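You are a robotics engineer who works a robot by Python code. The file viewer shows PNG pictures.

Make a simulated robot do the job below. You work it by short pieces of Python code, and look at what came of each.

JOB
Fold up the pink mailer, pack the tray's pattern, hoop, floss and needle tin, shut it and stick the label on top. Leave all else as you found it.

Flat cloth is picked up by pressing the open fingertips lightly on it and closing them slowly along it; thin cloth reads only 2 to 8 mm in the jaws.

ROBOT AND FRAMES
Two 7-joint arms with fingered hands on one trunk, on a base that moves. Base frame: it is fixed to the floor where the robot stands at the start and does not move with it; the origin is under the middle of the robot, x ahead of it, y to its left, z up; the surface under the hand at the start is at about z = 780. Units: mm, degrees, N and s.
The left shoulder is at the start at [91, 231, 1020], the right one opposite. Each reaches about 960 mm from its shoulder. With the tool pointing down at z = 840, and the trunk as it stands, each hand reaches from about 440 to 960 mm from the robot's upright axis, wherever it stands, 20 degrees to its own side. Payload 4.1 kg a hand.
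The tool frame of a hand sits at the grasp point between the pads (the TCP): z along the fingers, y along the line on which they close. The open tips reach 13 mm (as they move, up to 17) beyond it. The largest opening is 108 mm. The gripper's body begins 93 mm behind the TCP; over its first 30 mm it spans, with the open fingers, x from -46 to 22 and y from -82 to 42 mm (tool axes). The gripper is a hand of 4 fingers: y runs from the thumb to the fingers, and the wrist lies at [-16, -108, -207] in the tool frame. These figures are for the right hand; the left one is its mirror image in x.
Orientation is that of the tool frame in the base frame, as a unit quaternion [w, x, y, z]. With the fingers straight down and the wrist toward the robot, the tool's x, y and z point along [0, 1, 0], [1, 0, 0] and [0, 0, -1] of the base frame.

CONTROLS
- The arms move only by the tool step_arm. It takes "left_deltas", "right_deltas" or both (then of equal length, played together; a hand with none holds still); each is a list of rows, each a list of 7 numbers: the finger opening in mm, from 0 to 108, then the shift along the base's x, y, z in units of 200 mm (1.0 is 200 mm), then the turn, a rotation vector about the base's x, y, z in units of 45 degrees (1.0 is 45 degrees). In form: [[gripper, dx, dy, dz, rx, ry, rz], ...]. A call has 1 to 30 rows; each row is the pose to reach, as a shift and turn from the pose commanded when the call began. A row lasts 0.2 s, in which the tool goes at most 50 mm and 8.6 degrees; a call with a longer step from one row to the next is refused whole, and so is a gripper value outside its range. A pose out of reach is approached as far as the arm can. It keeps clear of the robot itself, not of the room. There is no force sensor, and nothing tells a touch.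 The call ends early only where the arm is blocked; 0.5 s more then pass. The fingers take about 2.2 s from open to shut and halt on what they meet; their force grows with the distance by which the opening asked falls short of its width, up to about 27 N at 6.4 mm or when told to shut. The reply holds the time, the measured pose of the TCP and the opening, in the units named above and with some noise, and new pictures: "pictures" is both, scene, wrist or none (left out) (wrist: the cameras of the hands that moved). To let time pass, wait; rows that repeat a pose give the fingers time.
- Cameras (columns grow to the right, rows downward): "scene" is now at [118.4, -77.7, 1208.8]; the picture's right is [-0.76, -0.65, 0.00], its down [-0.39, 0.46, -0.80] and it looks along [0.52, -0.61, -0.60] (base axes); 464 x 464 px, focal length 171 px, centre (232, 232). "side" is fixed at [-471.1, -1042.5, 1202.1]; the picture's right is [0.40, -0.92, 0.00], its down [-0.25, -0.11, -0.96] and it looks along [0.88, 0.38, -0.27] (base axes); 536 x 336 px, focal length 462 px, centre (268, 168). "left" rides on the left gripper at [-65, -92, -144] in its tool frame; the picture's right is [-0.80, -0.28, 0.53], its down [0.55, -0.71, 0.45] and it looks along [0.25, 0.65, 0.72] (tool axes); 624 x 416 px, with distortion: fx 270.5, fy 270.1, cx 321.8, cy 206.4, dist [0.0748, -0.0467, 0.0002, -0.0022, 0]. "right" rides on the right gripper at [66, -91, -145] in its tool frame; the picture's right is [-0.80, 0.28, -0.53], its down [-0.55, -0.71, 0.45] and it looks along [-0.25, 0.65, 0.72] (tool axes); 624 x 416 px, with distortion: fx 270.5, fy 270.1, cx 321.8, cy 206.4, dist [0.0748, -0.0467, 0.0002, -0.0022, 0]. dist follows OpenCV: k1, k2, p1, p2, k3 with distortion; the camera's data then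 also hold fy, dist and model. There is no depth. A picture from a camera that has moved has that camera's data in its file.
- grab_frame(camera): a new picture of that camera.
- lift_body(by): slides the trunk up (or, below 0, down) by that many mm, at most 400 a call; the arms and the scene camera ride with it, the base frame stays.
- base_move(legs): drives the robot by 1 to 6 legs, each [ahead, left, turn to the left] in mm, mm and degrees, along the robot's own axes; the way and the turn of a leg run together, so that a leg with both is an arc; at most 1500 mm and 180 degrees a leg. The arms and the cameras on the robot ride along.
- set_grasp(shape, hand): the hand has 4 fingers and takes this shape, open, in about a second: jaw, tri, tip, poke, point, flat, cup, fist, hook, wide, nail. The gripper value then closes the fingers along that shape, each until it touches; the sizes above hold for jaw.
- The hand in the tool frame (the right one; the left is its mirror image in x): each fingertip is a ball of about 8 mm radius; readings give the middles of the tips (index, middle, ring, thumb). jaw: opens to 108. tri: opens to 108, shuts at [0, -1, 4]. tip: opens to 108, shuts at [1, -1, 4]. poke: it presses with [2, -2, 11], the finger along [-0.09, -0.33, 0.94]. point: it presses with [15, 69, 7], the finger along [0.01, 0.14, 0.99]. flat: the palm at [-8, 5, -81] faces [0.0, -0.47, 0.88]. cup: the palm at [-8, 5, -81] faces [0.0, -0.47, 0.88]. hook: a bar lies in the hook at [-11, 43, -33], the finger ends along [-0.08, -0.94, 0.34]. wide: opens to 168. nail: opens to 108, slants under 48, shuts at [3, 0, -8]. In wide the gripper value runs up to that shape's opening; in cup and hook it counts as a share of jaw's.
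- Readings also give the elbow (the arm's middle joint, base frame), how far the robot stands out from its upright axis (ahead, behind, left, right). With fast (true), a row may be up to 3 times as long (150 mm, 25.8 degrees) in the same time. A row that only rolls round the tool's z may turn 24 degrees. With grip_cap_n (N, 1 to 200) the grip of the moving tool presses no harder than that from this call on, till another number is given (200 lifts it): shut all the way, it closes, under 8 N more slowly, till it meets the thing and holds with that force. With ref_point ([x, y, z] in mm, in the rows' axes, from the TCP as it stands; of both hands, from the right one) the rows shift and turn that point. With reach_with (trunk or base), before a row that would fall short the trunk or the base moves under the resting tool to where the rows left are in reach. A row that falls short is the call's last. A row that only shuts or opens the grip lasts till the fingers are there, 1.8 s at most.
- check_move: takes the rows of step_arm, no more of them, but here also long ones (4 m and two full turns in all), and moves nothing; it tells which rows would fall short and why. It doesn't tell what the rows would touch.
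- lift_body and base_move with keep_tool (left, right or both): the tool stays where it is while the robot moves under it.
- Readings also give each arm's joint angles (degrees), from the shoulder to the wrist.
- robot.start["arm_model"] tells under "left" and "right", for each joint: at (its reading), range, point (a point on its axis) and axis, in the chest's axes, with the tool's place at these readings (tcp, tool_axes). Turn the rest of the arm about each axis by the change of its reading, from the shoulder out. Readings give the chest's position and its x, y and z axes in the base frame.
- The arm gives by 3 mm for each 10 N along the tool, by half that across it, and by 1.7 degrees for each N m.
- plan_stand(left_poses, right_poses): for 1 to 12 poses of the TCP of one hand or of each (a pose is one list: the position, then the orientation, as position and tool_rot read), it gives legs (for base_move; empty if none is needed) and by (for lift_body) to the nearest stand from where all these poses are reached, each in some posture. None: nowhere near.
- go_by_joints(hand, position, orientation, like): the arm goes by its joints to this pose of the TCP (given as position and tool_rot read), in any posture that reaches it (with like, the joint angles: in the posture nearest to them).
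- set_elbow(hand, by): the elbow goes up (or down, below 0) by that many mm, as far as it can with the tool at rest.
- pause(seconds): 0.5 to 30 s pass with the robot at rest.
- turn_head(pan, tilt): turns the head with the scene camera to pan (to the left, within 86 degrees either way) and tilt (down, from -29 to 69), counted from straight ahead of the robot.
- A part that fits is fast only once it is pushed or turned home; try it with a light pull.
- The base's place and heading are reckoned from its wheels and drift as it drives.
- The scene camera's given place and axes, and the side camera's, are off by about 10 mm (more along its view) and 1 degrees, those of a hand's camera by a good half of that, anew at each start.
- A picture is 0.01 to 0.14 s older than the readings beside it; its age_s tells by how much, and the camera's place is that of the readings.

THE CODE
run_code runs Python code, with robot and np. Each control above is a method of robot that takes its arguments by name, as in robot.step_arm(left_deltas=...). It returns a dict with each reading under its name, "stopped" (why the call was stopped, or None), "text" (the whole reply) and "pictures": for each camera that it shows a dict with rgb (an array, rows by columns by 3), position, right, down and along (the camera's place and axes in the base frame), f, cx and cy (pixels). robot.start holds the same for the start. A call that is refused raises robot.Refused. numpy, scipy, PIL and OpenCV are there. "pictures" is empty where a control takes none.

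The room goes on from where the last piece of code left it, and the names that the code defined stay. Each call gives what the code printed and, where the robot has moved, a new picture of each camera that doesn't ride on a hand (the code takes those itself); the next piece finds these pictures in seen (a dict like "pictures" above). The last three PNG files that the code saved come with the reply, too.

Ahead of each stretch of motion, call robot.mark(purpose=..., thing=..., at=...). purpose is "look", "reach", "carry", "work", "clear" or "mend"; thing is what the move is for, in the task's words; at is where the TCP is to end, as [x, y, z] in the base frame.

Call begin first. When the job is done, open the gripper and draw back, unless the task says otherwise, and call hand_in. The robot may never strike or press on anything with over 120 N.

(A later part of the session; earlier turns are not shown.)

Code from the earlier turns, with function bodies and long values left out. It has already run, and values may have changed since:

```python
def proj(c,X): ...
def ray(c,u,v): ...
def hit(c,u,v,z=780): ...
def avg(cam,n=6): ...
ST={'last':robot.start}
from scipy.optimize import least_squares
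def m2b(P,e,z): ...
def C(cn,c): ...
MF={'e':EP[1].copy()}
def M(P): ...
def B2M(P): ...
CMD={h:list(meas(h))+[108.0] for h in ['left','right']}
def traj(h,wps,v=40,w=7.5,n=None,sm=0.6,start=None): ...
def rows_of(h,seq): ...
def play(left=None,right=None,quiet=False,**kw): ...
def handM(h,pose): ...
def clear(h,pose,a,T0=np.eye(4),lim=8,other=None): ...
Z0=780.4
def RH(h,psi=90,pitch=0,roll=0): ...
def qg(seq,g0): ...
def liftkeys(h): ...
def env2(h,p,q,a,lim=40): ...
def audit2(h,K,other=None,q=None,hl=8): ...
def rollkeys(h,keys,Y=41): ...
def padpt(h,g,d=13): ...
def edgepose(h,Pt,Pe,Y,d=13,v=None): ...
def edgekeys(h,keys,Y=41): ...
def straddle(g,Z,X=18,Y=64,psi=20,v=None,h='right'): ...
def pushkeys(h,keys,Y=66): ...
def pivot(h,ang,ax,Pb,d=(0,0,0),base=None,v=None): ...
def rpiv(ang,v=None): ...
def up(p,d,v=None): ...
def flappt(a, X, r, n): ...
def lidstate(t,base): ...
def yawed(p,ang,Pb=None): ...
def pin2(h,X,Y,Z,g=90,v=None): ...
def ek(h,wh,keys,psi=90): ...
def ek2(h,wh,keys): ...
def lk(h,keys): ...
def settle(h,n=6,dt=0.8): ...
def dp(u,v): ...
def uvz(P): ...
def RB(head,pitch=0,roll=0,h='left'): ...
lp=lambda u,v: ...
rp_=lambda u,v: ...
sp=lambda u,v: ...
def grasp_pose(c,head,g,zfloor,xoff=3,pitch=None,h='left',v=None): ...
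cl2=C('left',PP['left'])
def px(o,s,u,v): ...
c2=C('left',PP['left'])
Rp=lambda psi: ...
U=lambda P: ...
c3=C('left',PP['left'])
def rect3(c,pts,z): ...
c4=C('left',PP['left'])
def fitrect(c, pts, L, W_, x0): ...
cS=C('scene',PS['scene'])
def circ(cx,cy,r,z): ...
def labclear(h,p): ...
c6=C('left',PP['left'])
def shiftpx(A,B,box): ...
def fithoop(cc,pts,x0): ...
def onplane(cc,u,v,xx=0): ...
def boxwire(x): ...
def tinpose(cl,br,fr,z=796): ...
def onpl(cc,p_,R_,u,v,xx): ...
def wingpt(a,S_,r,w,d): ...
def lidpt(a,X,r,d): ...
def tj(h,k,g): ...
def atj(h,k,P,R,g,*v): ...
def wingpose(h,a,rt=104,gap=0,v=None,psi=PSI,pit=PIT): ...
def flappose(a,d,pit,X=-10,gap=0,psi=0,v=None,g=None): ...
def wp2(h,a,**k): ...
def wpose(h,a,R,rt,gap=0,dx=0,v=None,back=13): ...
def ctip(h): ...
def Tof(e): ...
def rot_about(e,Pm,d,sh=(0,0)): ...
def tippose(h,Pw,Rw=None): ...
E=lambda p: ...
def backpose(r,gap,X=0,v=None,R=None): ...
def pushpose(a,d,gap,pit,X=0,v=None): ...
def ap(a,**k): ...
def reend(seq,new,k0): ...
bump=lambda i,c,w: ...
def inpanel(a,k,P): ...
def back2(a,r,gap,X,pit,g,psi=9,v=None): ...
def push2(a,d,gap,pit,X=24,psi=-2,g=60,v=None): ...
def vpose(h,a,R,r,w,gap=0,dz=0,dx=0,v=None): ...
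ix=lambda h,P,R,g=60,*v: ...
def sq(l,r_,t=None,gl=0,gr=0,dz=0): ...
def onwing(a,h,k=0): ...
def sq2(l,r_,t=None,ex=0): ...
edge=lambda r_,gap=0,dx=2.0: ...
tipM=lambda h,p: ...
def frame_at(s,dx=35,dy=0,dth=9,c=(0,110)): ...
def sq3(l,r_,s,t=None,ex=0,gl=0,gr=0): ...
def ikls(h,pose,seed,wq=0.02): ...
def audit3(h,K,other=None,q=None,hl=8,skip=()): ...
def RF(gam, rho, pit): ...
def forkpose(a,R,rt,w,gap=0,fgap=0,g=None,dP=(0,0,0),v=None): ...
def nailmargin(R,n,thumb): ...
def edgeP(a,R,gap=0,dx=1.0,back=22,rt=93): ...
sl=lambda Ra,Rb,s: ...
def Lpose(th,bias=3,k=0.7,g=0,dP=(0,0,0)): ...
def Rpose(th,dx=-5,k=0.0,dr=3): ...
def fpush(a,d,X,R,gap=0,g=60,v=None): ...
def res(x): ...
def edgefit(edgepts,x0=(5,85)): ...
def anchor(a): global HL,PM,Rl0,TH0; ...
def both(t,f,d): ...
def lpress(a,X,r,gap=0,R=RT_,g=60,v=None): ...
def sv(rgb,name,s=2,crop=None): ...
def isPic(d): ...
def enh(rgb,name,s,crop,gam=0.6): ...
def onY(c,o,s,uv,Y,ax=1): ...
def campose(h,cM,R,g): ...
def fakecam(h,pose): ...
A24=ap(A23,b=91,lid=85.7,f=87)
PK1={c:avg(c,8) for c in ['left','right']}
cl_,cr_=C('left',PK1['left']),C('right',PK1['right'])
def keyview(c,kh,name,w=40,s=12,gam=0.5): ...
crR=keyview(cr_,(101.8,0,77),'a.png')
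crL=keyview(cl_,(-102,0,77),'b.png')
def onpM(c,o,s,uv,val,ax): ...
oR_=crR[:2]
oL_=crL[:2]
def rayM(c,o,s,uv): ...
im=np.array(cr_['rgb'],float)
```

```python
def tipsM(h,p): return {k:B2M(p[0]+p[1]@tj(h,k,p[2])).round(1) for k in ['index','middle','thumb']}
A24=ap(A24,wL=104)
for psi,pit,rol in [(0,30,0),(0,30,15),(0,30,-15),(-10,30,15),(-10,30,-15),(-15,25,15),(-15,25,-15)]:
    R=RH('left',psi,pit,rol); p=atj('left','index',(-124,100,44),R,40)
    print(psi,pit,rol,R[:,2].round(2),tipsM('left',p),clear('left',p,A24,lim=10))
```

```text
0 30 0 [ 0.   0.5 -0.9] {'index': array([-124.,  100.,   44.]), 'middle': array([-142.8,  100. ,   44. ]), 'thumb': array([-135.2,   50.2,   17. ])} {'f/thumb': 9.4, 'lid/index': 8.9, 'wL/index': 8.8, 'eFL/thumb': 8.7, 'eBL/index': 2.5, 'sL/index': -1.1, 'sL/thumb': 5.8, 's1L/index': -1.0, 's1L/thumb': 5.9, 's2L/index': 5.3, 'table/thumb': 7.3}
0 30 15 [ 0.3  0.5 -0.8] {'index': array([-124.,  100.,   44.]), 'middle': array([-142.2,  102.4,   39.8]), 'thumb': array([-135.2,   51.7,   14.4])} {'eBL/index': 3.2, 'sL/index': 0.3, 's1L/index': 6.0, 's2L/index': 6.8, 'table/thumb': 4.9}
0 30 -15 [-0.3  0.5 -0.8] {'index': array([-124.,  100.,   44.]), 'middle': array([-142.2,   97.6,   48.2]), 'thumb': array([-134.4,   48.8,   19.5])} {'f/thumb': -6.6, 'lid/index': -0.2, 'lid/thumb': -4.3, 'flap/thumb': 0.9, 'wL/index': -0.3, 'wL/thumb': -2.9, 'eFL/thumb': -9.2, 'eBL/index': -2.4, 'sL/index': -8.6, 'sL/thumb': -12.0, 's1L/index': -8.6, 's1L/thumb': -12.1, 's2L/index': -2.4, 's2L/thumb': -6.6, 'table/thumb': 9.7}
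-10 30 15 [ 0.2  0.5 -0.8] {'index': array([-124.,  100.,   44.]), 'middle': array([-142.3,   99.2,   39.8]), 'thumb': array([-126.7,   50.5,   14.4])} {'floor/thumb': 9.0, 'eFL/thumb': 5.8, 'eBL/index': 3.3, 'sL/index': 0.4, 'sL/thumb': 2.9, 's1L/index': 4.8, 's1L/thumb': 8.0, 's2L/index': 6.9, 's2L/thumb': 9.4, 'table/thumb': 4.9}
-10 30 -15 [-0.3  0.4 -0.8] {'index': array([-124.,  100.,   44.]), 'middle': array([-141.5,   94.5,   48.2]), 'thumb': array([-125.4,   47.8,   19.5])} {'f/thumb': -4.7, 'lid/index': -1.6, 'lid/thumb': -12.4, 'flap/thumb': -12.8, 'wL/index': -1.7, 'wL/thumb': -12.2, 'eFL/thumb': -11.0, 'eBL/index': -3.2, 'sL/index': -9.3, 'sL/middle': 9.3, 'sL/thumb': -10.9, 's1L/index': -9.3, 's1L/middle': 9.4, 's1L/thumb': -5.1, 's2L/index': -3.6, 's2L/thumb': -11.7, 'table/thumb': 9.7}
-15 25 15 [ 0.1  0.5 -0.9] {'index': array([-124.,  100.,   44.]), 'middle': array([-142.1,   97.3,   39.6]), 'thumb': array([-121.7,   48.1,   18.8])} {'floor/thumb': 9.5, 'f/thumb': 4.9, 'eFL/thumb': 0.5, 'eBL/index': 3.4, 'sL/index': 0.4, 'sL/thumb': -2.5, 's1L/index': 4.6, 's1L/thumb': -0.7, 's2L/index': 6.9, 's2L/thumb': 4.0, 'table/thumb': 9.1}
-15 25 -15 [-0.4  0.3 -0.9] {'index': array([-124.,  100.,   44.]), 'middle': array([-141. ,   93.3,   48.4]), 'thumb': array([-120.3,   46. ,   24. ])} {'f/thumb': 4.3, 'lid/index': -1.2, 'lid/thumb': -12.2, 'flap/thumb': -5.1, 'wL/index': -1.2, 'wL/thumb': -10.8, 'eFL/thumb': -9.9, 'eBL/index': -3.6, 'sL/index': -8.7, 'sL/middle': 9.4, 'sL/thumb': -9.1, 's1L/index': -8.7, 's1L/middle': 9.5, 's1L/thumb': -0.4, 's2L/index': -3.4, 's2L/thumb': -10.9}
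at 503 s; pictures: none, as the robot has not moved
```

```python
Rn=RH('left',-13,25,15)
pHit=atj('left','index',(-124,101,48),Rn,40); pN0=up(pHit,(-40,0,0)); pN1=up(pHit,(45,0,0))
print(tipsM('left',pHit),clear('left',pHit,A24,lim=15),np.unique(handM('left',pHit)[2]))
pRv2=up(CMD['right'],(45,-6,14))
tL=traj('left',[pN0],v=20); tR=traj('right',[pRv2],v=20,n=len(tL))
audit3('left',[(p,A24) for p in tL]+[(pHit,A24)],hl=15)
print(uvz(pN0[0]),uvz(M([114+45,0,0])))
print(robot.check_move(left_deltas=rows_of('left',tL+[pN1]),right_deltas=rows_of('right',tR+[pRv2]))['text'])
```

```text
{'index': array([-124.,  101.,   48.]), 'middle': array([-142.2,   98.9,   43.6]), 'thumb': array([-123.5,   49.1,   22.8])} {'floor/thumb': 13.8, 'f/thumb': 8.8, 'lid/index': 14.7, 'lid/thumb': 13.0, 'wL/index': 14.6, 'wL/thumb': 12.9, 'eFL/thumb': 2.7, 'eBL/index': 3.3, 'sL/index': 0.4, 'sL/thumb': -0.2, 's1L/index': 4.4, 's1L/thumb': 1.6, 's2L/index': 6.9, 's2L/thumb': 6.3, 'table/thumb': 13.1} ['cam' 'index' 'middle' 'palm' 'ring' 'thumb' 'wrist']
[-181.   69.   90.] 40 [25, 33, -28, 94, 9, -36, 36]  {} {}
[-177.   70.   76.] 40 [25, 31, -27, 92, 10, -37, 37]  {} {}
[-173.   72.   60.] 40 [24, 29, -27, 90, 11, -37, 38]  {} {}
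[-169.   73.   45.] 40 [24, 28, -26, 88, 12, -37, 40]  {} {}
[-167.   73.   38.] 40 [24, 27, -26, 87, 12, -36, 40]  {'tbl/thumb': 13} {}
[-127.   73.   38.] 40 [24, 23, -26, 89, 7, -39, 42]  {'tbl/thumb': 13} {'floor/thumb': 13.8, 'f/thumb': 8.8, 'lid/index': 14.7, 'lid/thumb': 13.0, 'wL/index': 14.6, 'wL/thumb': 12.9, 'eFL/thumb': 2.7, 'eBL/index': 3.3, 'sL/index': 0.4, 'sL/thumb': -0.2, 's1L/index': 4.4, 's1L/thumb': 1.6, 's2L/index': 6.9, 's2L/thumb': 6.3}
[ 695.3 -191.9  818. ] [ 537.8 -487.1  780.4]
every row is in reach
left fingertips at the last pose, as now bent (base frame): [[624.0, -423.0, 829.0], [631.0, -406.0, 824.0], [635.0, -388.0, 823.0], [578.0, -401.0, 802.0]]
right fingertips at the last pose, as now bent (base frame): [[521.0, -643.0, 909.0], [515.0, -661.0, 908.0], [510.0, -677.0, 911.0], [454.0, -638.0, 869.0]]
at 503 s; pictures: scene, side
```

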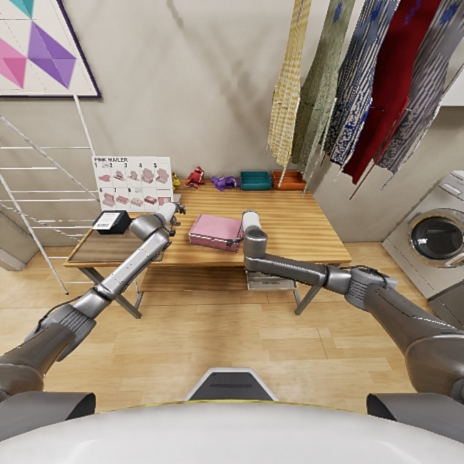

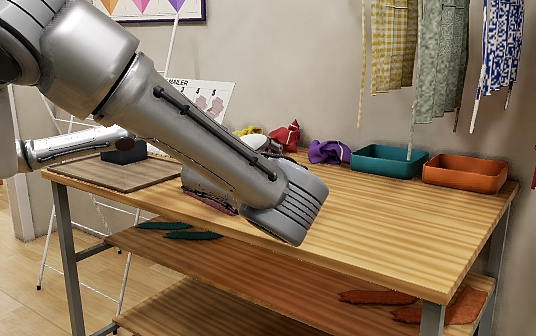

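```python
robot.mark(purpose='mend',thing='pink mailer (nudge it so that the needle tin slips from under the wing)',at=pN1[0].round().tolist())
play(left=tL,right=tR,quiet=True)
play(left=[pN1,pN1],fast=True)
PK2={c:avg(c,6) for c in ['left','right']}
cl_,cr_=C('left',PK2['left']),C('right',PK2['right'])
sv(PK2['left']['rgb'],'b.png',2); sv(PK2['right']['rgb'],'c.png',2)
crR=keyview(cr_,(101.8+45,0,77),'a.png')
```

```text
left M [-81.4  72.8  38.7] err [ 1.  -0.6  1.1] rot 0.4 gap 38.6 q [23, 18, -26, 91, 1, -43, 43] elb [-142. -449.  103.]
right M [178.6  78.1 110.7] err [ 0.5 -0.2 -0.6] rot 0.3 gap 59.7 q [40, 37, -66, 107, -18, -73, 87] elb [ 565. -196.  204.]
a.png (np.int64(155), np.int64(309), np.int64(235), np.int64(389))
at 506 s; pictures: scene, side, b.png, c.png, a.png
```

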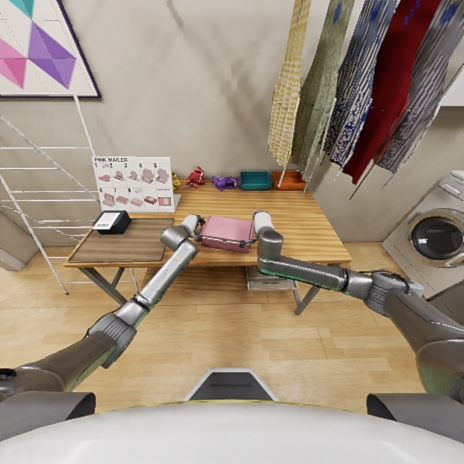

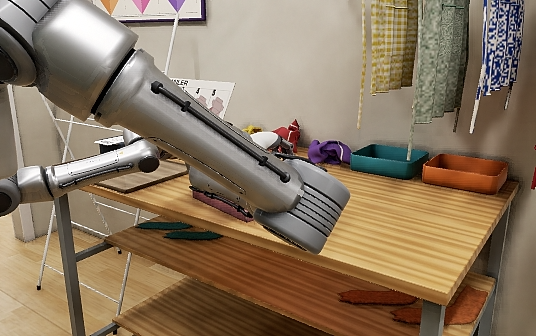

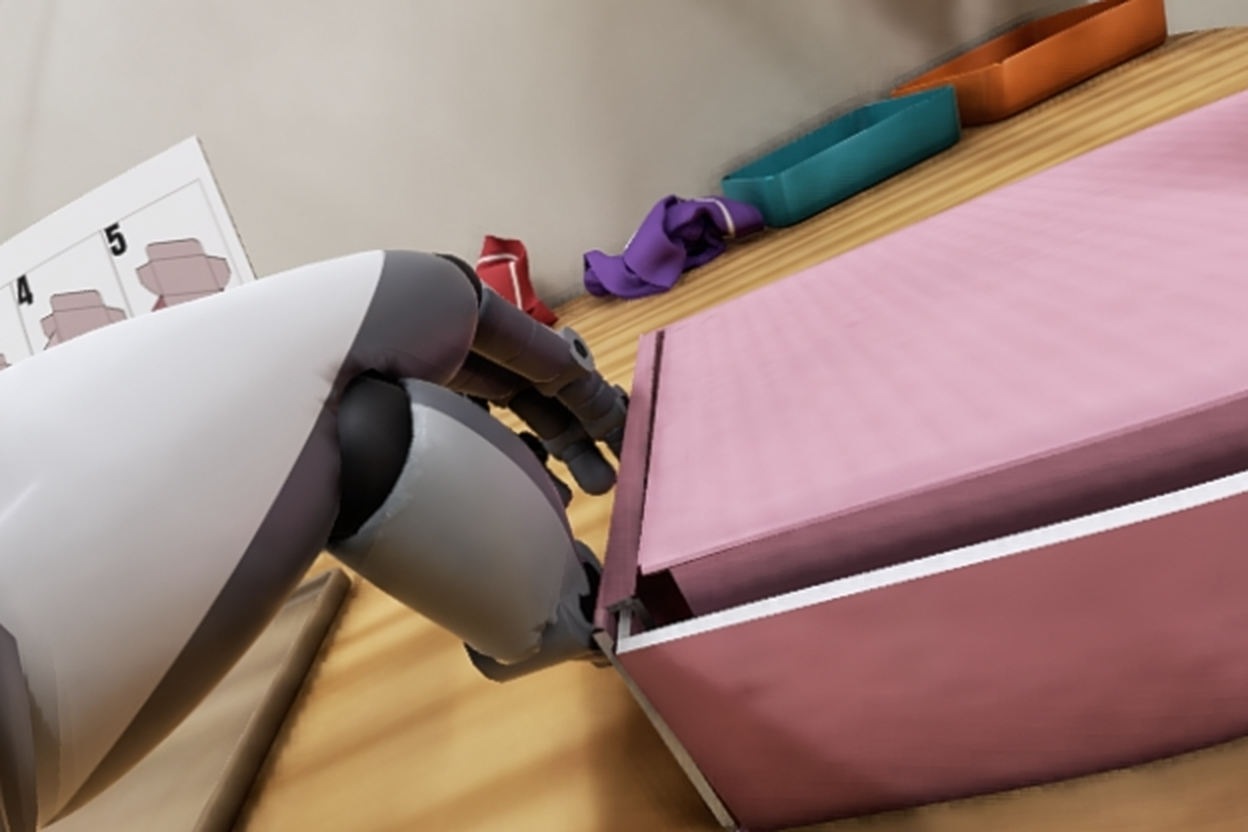

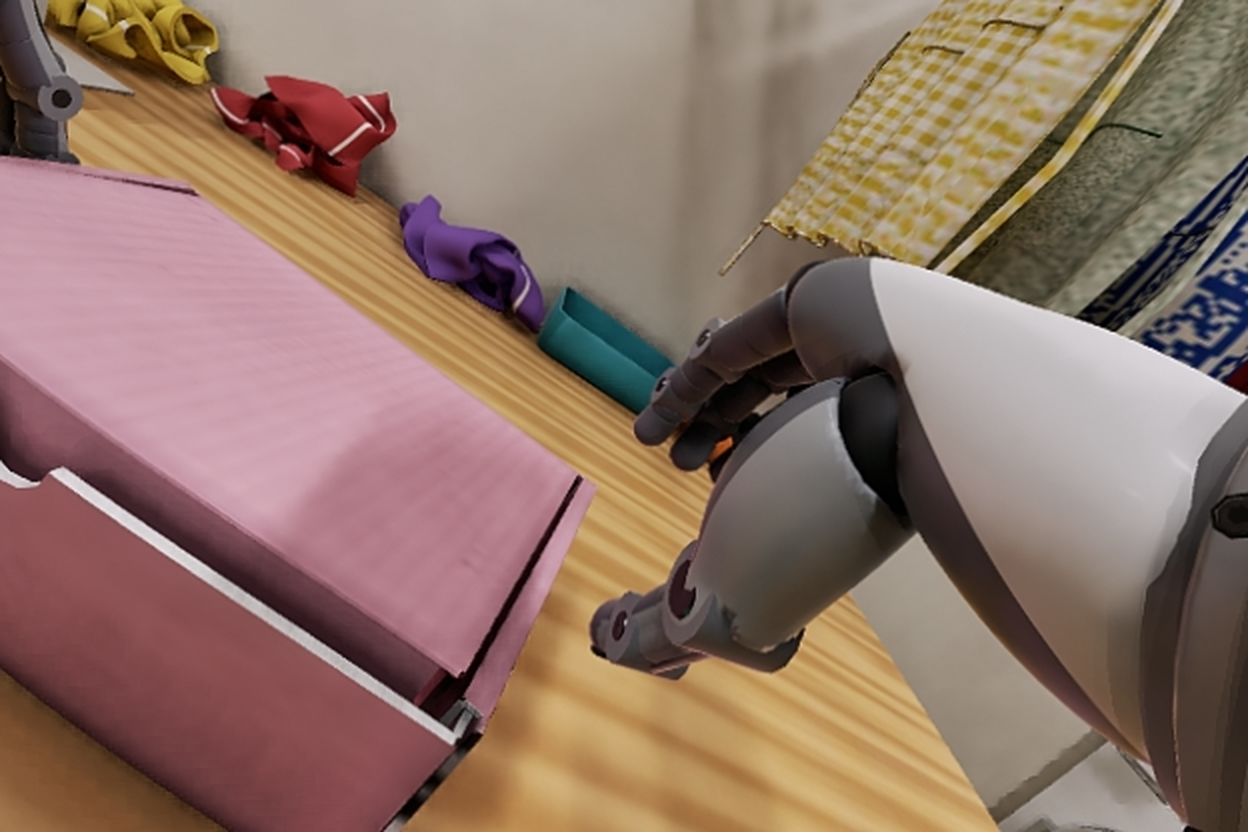

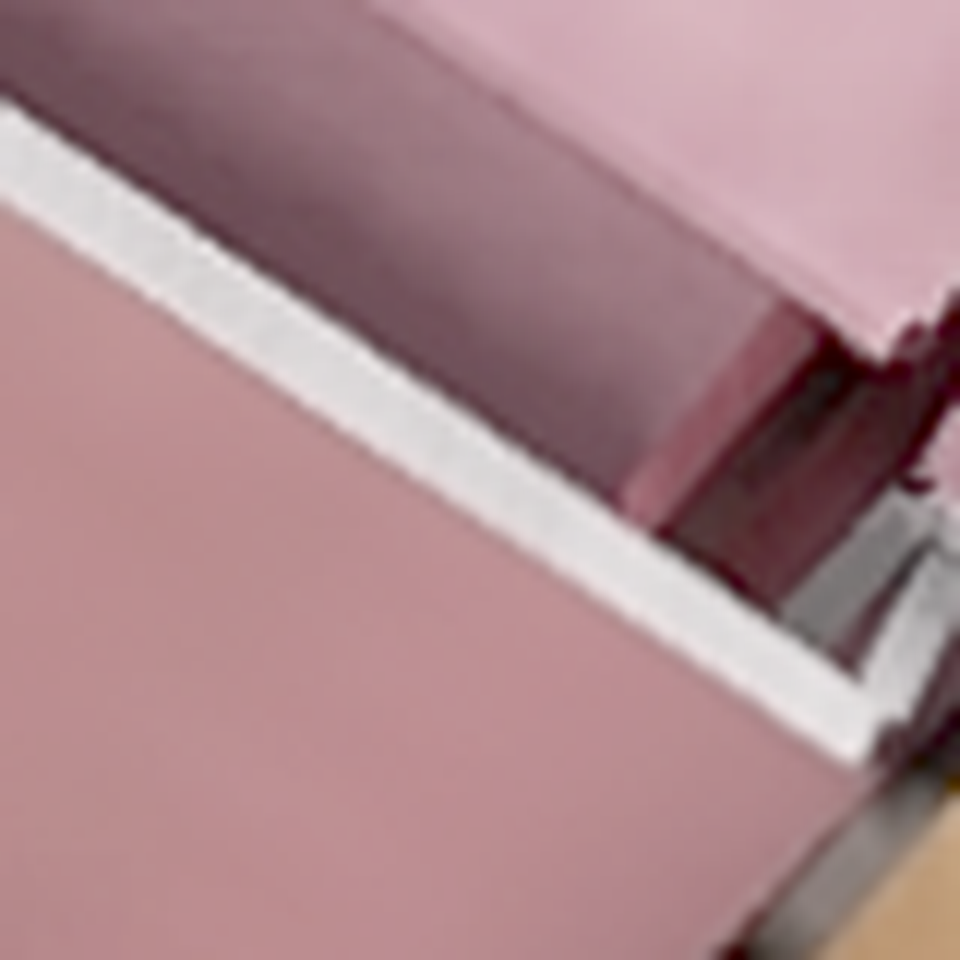

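```python
def toppts(c,uvs,z,s=2,o=(0,0)): return np.array([hit(c,o[0]+u/s,o[1]+v/s,Z0+z) for u,v in uvs])
def fitrim(obs,upd=True):
    """obs: (cam, uv, origin, scale, (X,Y,Z) in M)"""
    e0=MF['e'].copy()
    def f(x): return np.concatenate([proj(c,m2b(np.array(P,float),e0+x,Z0))-(np.array(o)+np.array(uv)/s) for c,uv,o,s,P in obs])
    s_=least_squares(f,np.zeros(3)); e=e0+s_.x
    print('pose',e.round(1),'shift',B2M([e[0],e[1],Z0])[:2].round(1),'dth',s_.x[2].round(1),'res',s_.fun.round(1))
    if upd: MF['e']=e
# reference points from the views before the nudge
c1l,c1r=C('left',PK1['left']),C('right',PK1['right'])
for nm,c,uv,o,s in [('RF wall',c1r,(665,830),(161,298),12),('RB out',c1r,(1200-811,306),(0,0),1.3),('LB lid',c1r,(935-811,104),(0,0),1.3),('LF wall',c1l,(250,875),(476,254),12),('LB out',c1l,(50,118),(385,175),6)]:
    print(nm,onY(c,o,s,uv,73,2))
obs=[(cr_,(862,768),crR[:2],12,(113.4,-2.7,73)),(cr_,(596,487),(0,0),2,(116,150,73)),(cl_,(620,655),(0,0),2,(-114.2,-5.4,73)),(cl_,(639,336),(0,0),2,(-116,150,73))]
E_n0=MF['e'].copy(); fitrim(obs)
print('cams',B2M(cr_['position']),B2M(cl_['position']),'corner u',uvz(M([116,-5,0])))
print([onY(cr_,crR[:2],12,uv,13,2) for uv in [(780,300),(815,340),(620,490),(655,530)]])
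print('lid corner',onY(cr_,crR[:2],12,(910,335),105.5,0), onY(cl_,(0,0),2,(642,570),3,1))
```

```text
RF wall [113.4  -2.7  73. ]
RB out [113.7 148.8  73. ]
LB lid [-108.3  147.8   73. ]
LF wall [-114.2   -5.4   73. ]
LB out [-118.7  150.5   73. ]
pose [ 477.3 -495.5  -25.9] shift [52.3  3.9] dth 1.5 res [ 4.  -0.4  1.8  0.5 -4.5  1.5  4.  -1.7]
cams [ 91.1 -98.7 184.9] [-75.9 -64.1 140. ] corner u [ 537.1 -496.7  780.4]
[array([104.5,  68.9,  13. ]), array([107.7,  68. ,  13. ]), array([103. ,  52.3,  13. ]), array([105.9,  51.5,  13. ])]
lid corner [105.5  15.7  69.9] [-105.7    3.    81.2]
at 506 s; pictures: none, as the robot has not moved
```

```python
pR3=up(CMD['right'],(11,4,0)); pL3=up(CMD['left'],(-34,0,6))
robot.mark(purpose='look',thing='needle tin, through the corner gap',at=pR3[0].round().tolist())
play(left=traj('left',[pL3],v=20,n=3),right=traj('right',[pR3],v=20,n=3))
PK3={c:avg(c,8) for c in ['left','right']}
cl_,cr_=C('left',PK3['left']),C('right',PK3['right'])
crR=keyview(cr_,(103,0,77),'a.png'); print(B2M(cr_['position']),B2M(cl_['position']))
crL=keyview(cl_,(-103,0,77),'b.png',w=50,s=9)
```

```text
left M [-168.5   73.2   43.7] err [-1.6  0.1  0.1] rot 0.4 gap 38.6 q [23, 22, -26, 91, 6, -42, 43] elb [-234. -453.  113.]
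right M [142.1  75.7 110.4] err [ 3.5  0.6 -0.9] rot 0.4 gap 59.7 q [40, 39, -65, 107, -18, -71, 87] elb [ 517. -215.  209.]
a.png (np.int64(152), np.int64(294), np.int64(232), np.int64(374))
[105.1 -94.7 182.8] [-109.4  -65.7  145.6]
b.png (np.int64(390), np.int64(229), np.int64(490), np.int64(329))
at 507 s; pictures: scene, side, a.png, b.png
```

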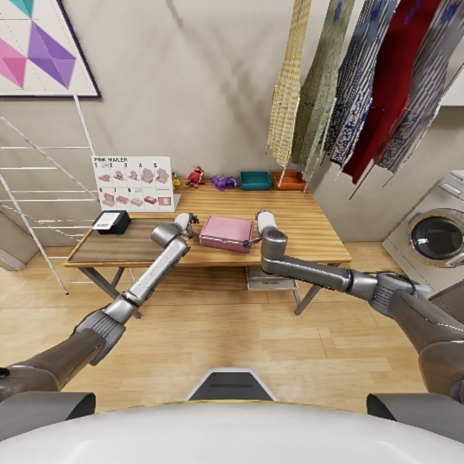

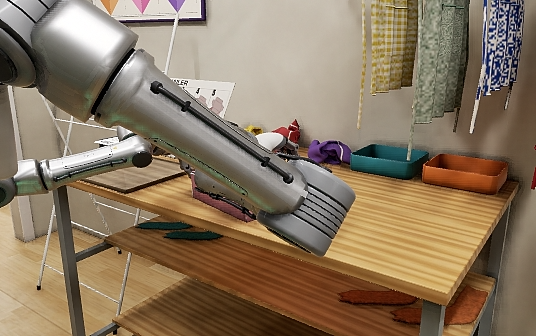

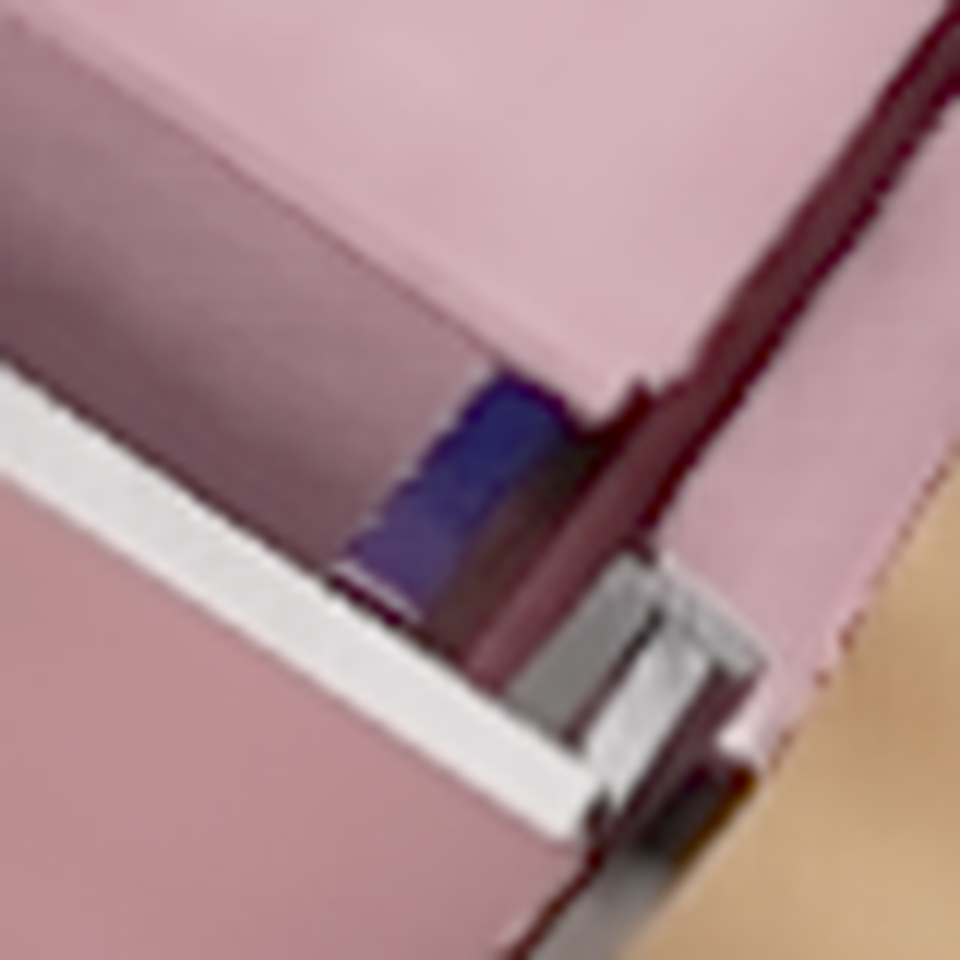

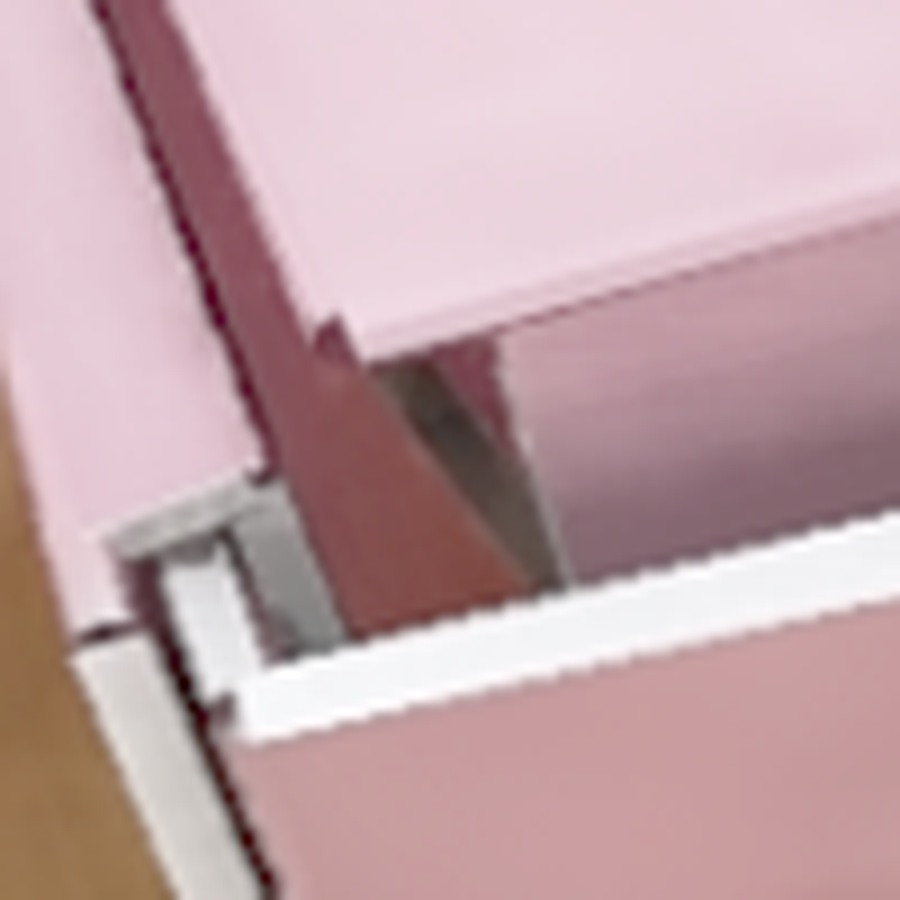

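```python
o=crR[:2]
print('ref: front corner',onY(cr_,o,12,(575,845),73,2),'wall inner top',onY(cr_,o,12,(630,552),73,2),'outer',onY(cr_,o,12,(768,660),73,2),'lid corner',onY(cr_,o,12,(640,392),81.5,2),'flap',onY(cr_,o,12,(495,365),79.5,2))
for nm,uvs in [('tin left',[(495,365),(335,570)]),('tin right',[(572,420),(500,515),(425,615)]),('tin front',[(345,570),(412,612)]),('maroon|pink',[(600,490),(475,665)]),('wall',[(640,540),(505,695)])]:
    print(nm,[onY(cr_,o,12,uv,13,2).tolist() for uv in uvs])
enh(cr_['rgb'],'a.png',24,(175,317,220,357),0.38)
# the slit between lid and wall, further back
u,v=proj(cr_,M((107,70,76))).round().astype(int); print(u,v); enh(cr_['rgb'],'b.png',8,(u-65,v-60,u+65,v+60),0.38)
```

```text
ref: front corner [113.5  -5.6  73. ] wall inner top [109.2   4.8  73. ] outer [115.7   4.4  73. ] lid corner [105.7   2.5  81.5] flap [101.    1.9  79.5]
tin left [[98.4, 64.2, 13.0], [99.0, 48.1, 13.0]]
tin right [[104.0, 64.1, 13.0], [104.1, 56.4, 13.0], [104.3, 48.9, 13.0]]
tin front [[99.4, 48.5, 13.0], [103.7, 48.6, 13.0]]
maroon|pink [[107.8, 61.3, 13.0], [108.1, 48.2, 13.0]]
wall [[111.4, 60.1, 13.0], [110.4, 47.7, 13.0]]
255 265
at 507 s; pictures: a.png, b.png
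```

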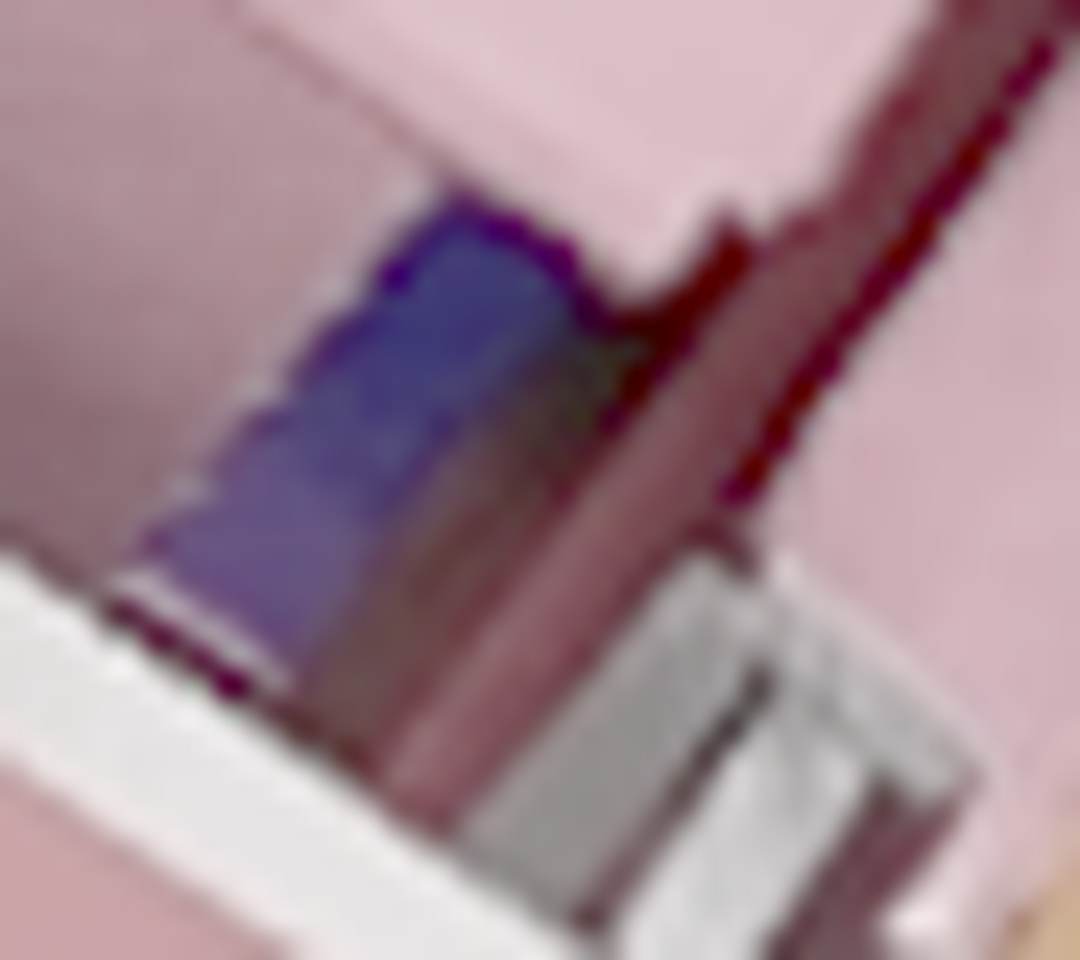

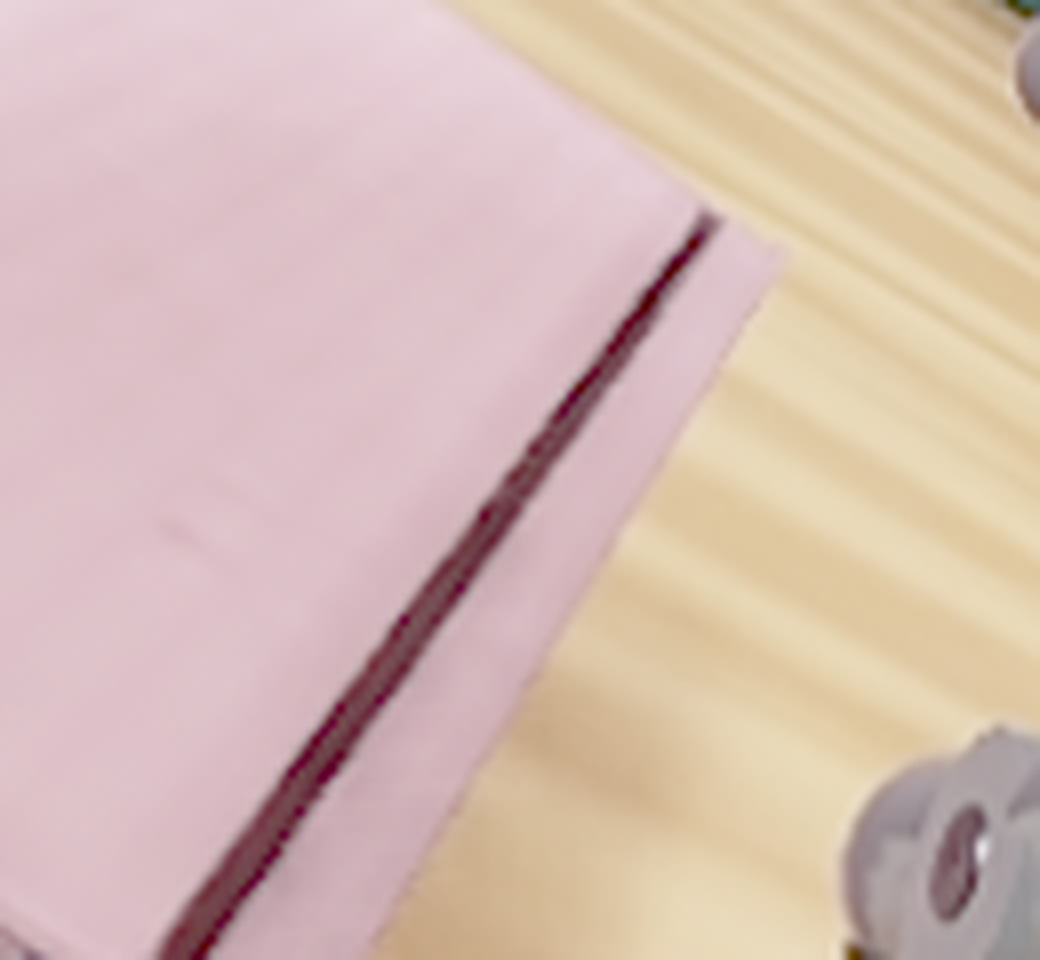

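```python
sv(PK3['left']['rgb'],'a.png',2); sv(PK3['right']['rgb'],'b.png',2)
```

```text
at 507 s; pictures: a.png, b.png
```

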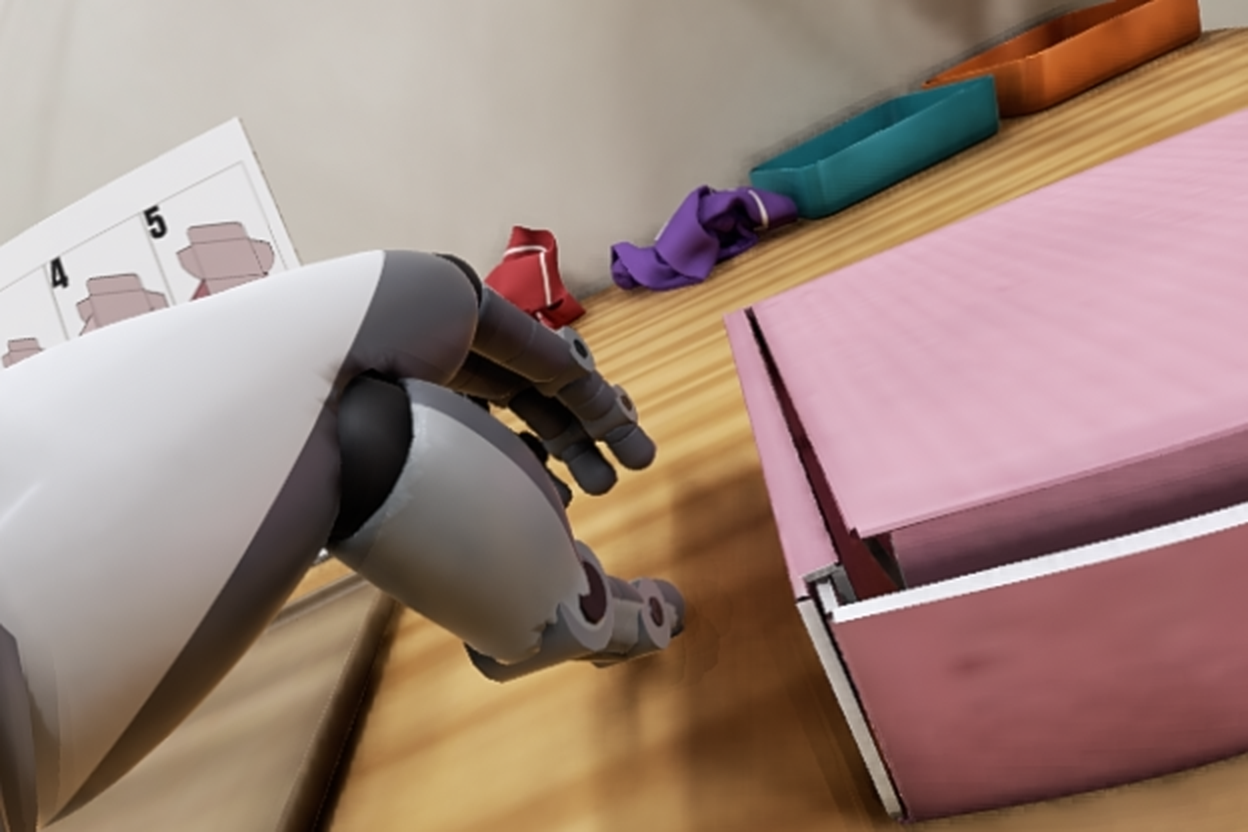

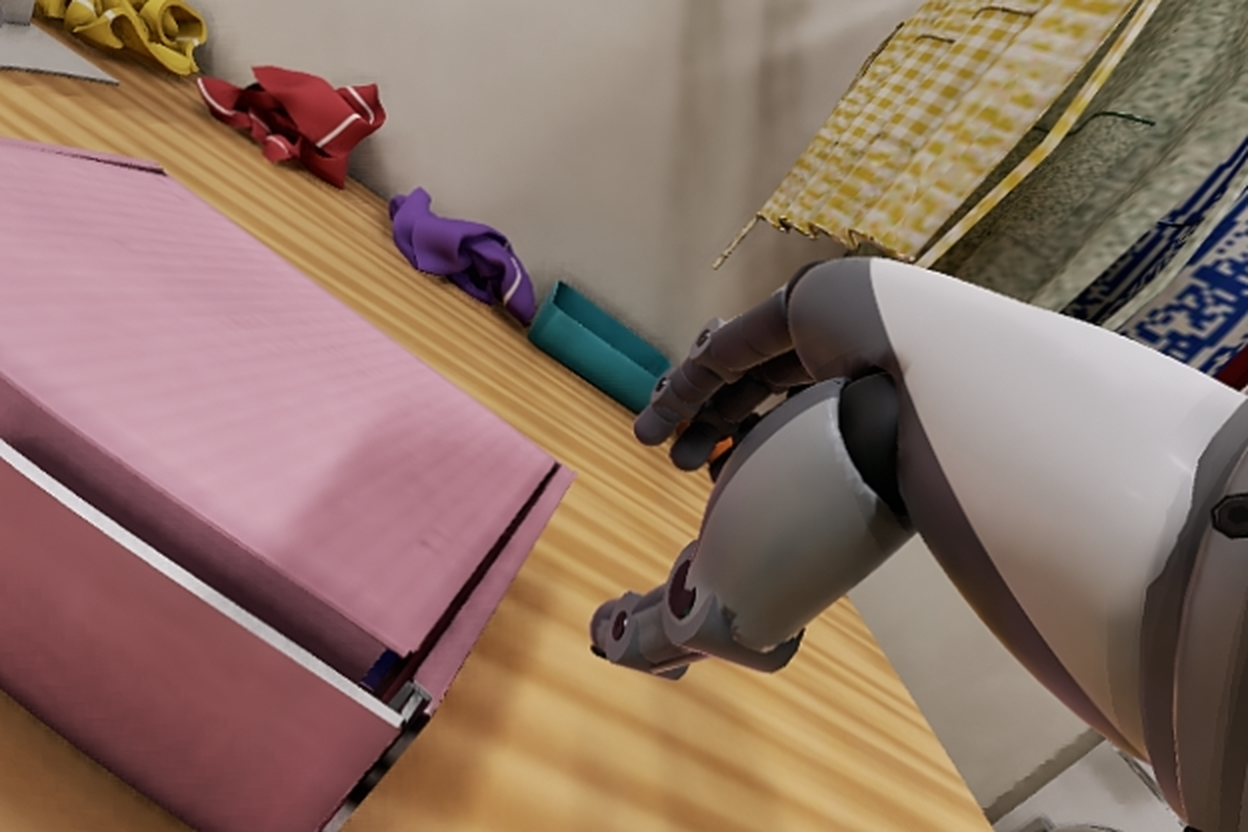

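```python
obs=[(cr_,(575,845),crR[:2],12,(113.7,-4,73)),(cr_,(575,475),(0,0),2,(115.5,150,73)),(cl_,(836,623),(0,0),2,(-113.7,-4,73)),(cl_,(725,317),(0,0),2,(-116.5,150,73))]
fitrim(obs)
dirN=np.array([np.cos(np.radians(12)),np.sin(np.radians(12)),0])
pHit=atj('left','index',(-124,92,48),Rn,40); pN0=up(pHit,-65*dirN); pN1=up(pHit,78*dirN)
pRv3=up(CMD['right'],82*dirN+[-2,0,4])
tL=traj('left',[pN0],v=20,n=5); tR=traj('right',[pRv3],v=25,n=5)
audit3('left',[(p,A24) for p in tL[::2]]+[(pHit,A24)],hl=8); audit3('left',[(pN1,None or A24)],hl=-100)
audit3('right',[(pRv3,A24)],other=pN1)
print(uvz(pN0[0]),uvz(M(np.array([116,-5,0])+85*dirN)))
print(robot.check_move(left_deltas=rows_of('left',tL+[pN1]),right_deltas=rows_of('right',tR+[pRv3]))['text'])
```

```text
pose [ 475.2 -495.2  -25.7] shift [ 0.7 -2. ] dth 0.2 res [ 1.7  1.2  1.  -2.  -1.6  1.   0.8 -1.5]
[-171.   72.   43.] 40 [23, 22, -26, 91, 6, -41, 43]  {'tbl/thumb': 18} {}
[-182.   60.   40.] 40 [21, 23, -25, 93, 5, -41, 43]  {'tbl/thumb': 15} {}
[-191.   51.   38.] 40 [20, 24, -25, 94, 5, -41, 43]  {'tbl/thumb': 13} {}
[-127.   64.   38.] 40 [21, 17, -27, 92, -3, -44, 45]  {'tbl/thumb': 13} {'f/thumb': 5.0, 'eFL/thumb': 2.7, 'eBL/index': 3.3, 'sL/index': 0.4, 'sL/thumb': -0.2, 's1L/index': 4.4, 's1L/thumb': 1.6, 's2L/index': 6.9, 's2L/thumb': 6.3}
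[-51.  81.  38.] 40 [23, 8, -29, 88, -11, -46, 49]  {'tbl/thumb': 13} {}
[216.  94. 115.] 60 [36, 49, -62, 109, -16, -64, 88]  {} {}
[ 662.5 -212.   818. ] [ 532.9 -581.9  780.4]
every row is in reach
left fingertips at the last pose, as now bent (base frame): [[593.0, -499.0, 829.0], [599.0, -482.0, 824.0], [604.0, -464.0, 823.0], [547.0, -478.0, 803.0]]
right fingertips at the last pose, as now bent (base frame): [[501.0, -733.0, 913.0], [495.0, -751.0, 912.0], [490.0, -767.0, 915.0], [435.0, -728.0, 873.0]]
at 507 s; pictures: scene, side
```

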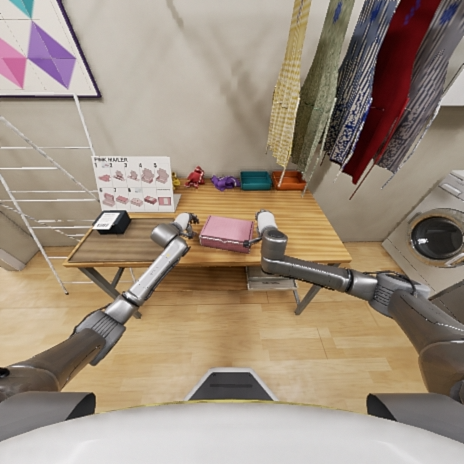

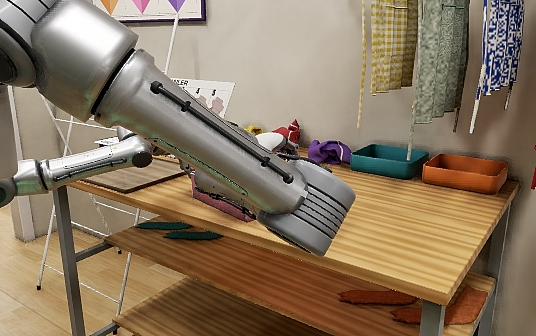

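```python
pN0=up(pN0,(0,0,4)); pN1=up(pN1,(0,0,4))
tL=traj('left',[pN0],v=20,n=5)
robot.mark(purpose='mend',thing='pink mailer (nudge it so that the needle tin slips from under the wing)',at=pN1[0].round().tolist())
play(left=tL,right=tR,quiet=True); t0=ST['last']['time_s']
play(left=[pN1],fast=True); print(ST['last']['time_s']-t0)
PK4={c:avg(c,6) for c in ['left','right']}
cl_,cr_=C('left',PK4['left']),C('right',PK4['right'])
sv(PK4['left']['rgb'],'b.png',2); sv(PK4['right']['rgb'],'c.png',2)
crR=keyview(cr_,np.array([103,0,77])+85*dirN,'a.png',w=60,s=8)
```

```text
left M [-52.5  82.3  39.2] err [-1.4  1.6 -2.4] rot 0.3 gap 38.6 q [25, 12, -33, 89, -11, -46, 54] elb [-172. -426.  101.]
right M [218.7  93.9 115.8] err [2.3 0.1 0.5] rot 0.3 gap 59.7 q [36, 49, -62, 110, -16, -64, 88] elb [ 585. -234.  235.]
1.3999999999999773
a.png (np.int64(131), np.int64(293), np.int64(251), np.int64(413))
at 510 s; pictures: scene, side, b.png, c.png, a.png
```

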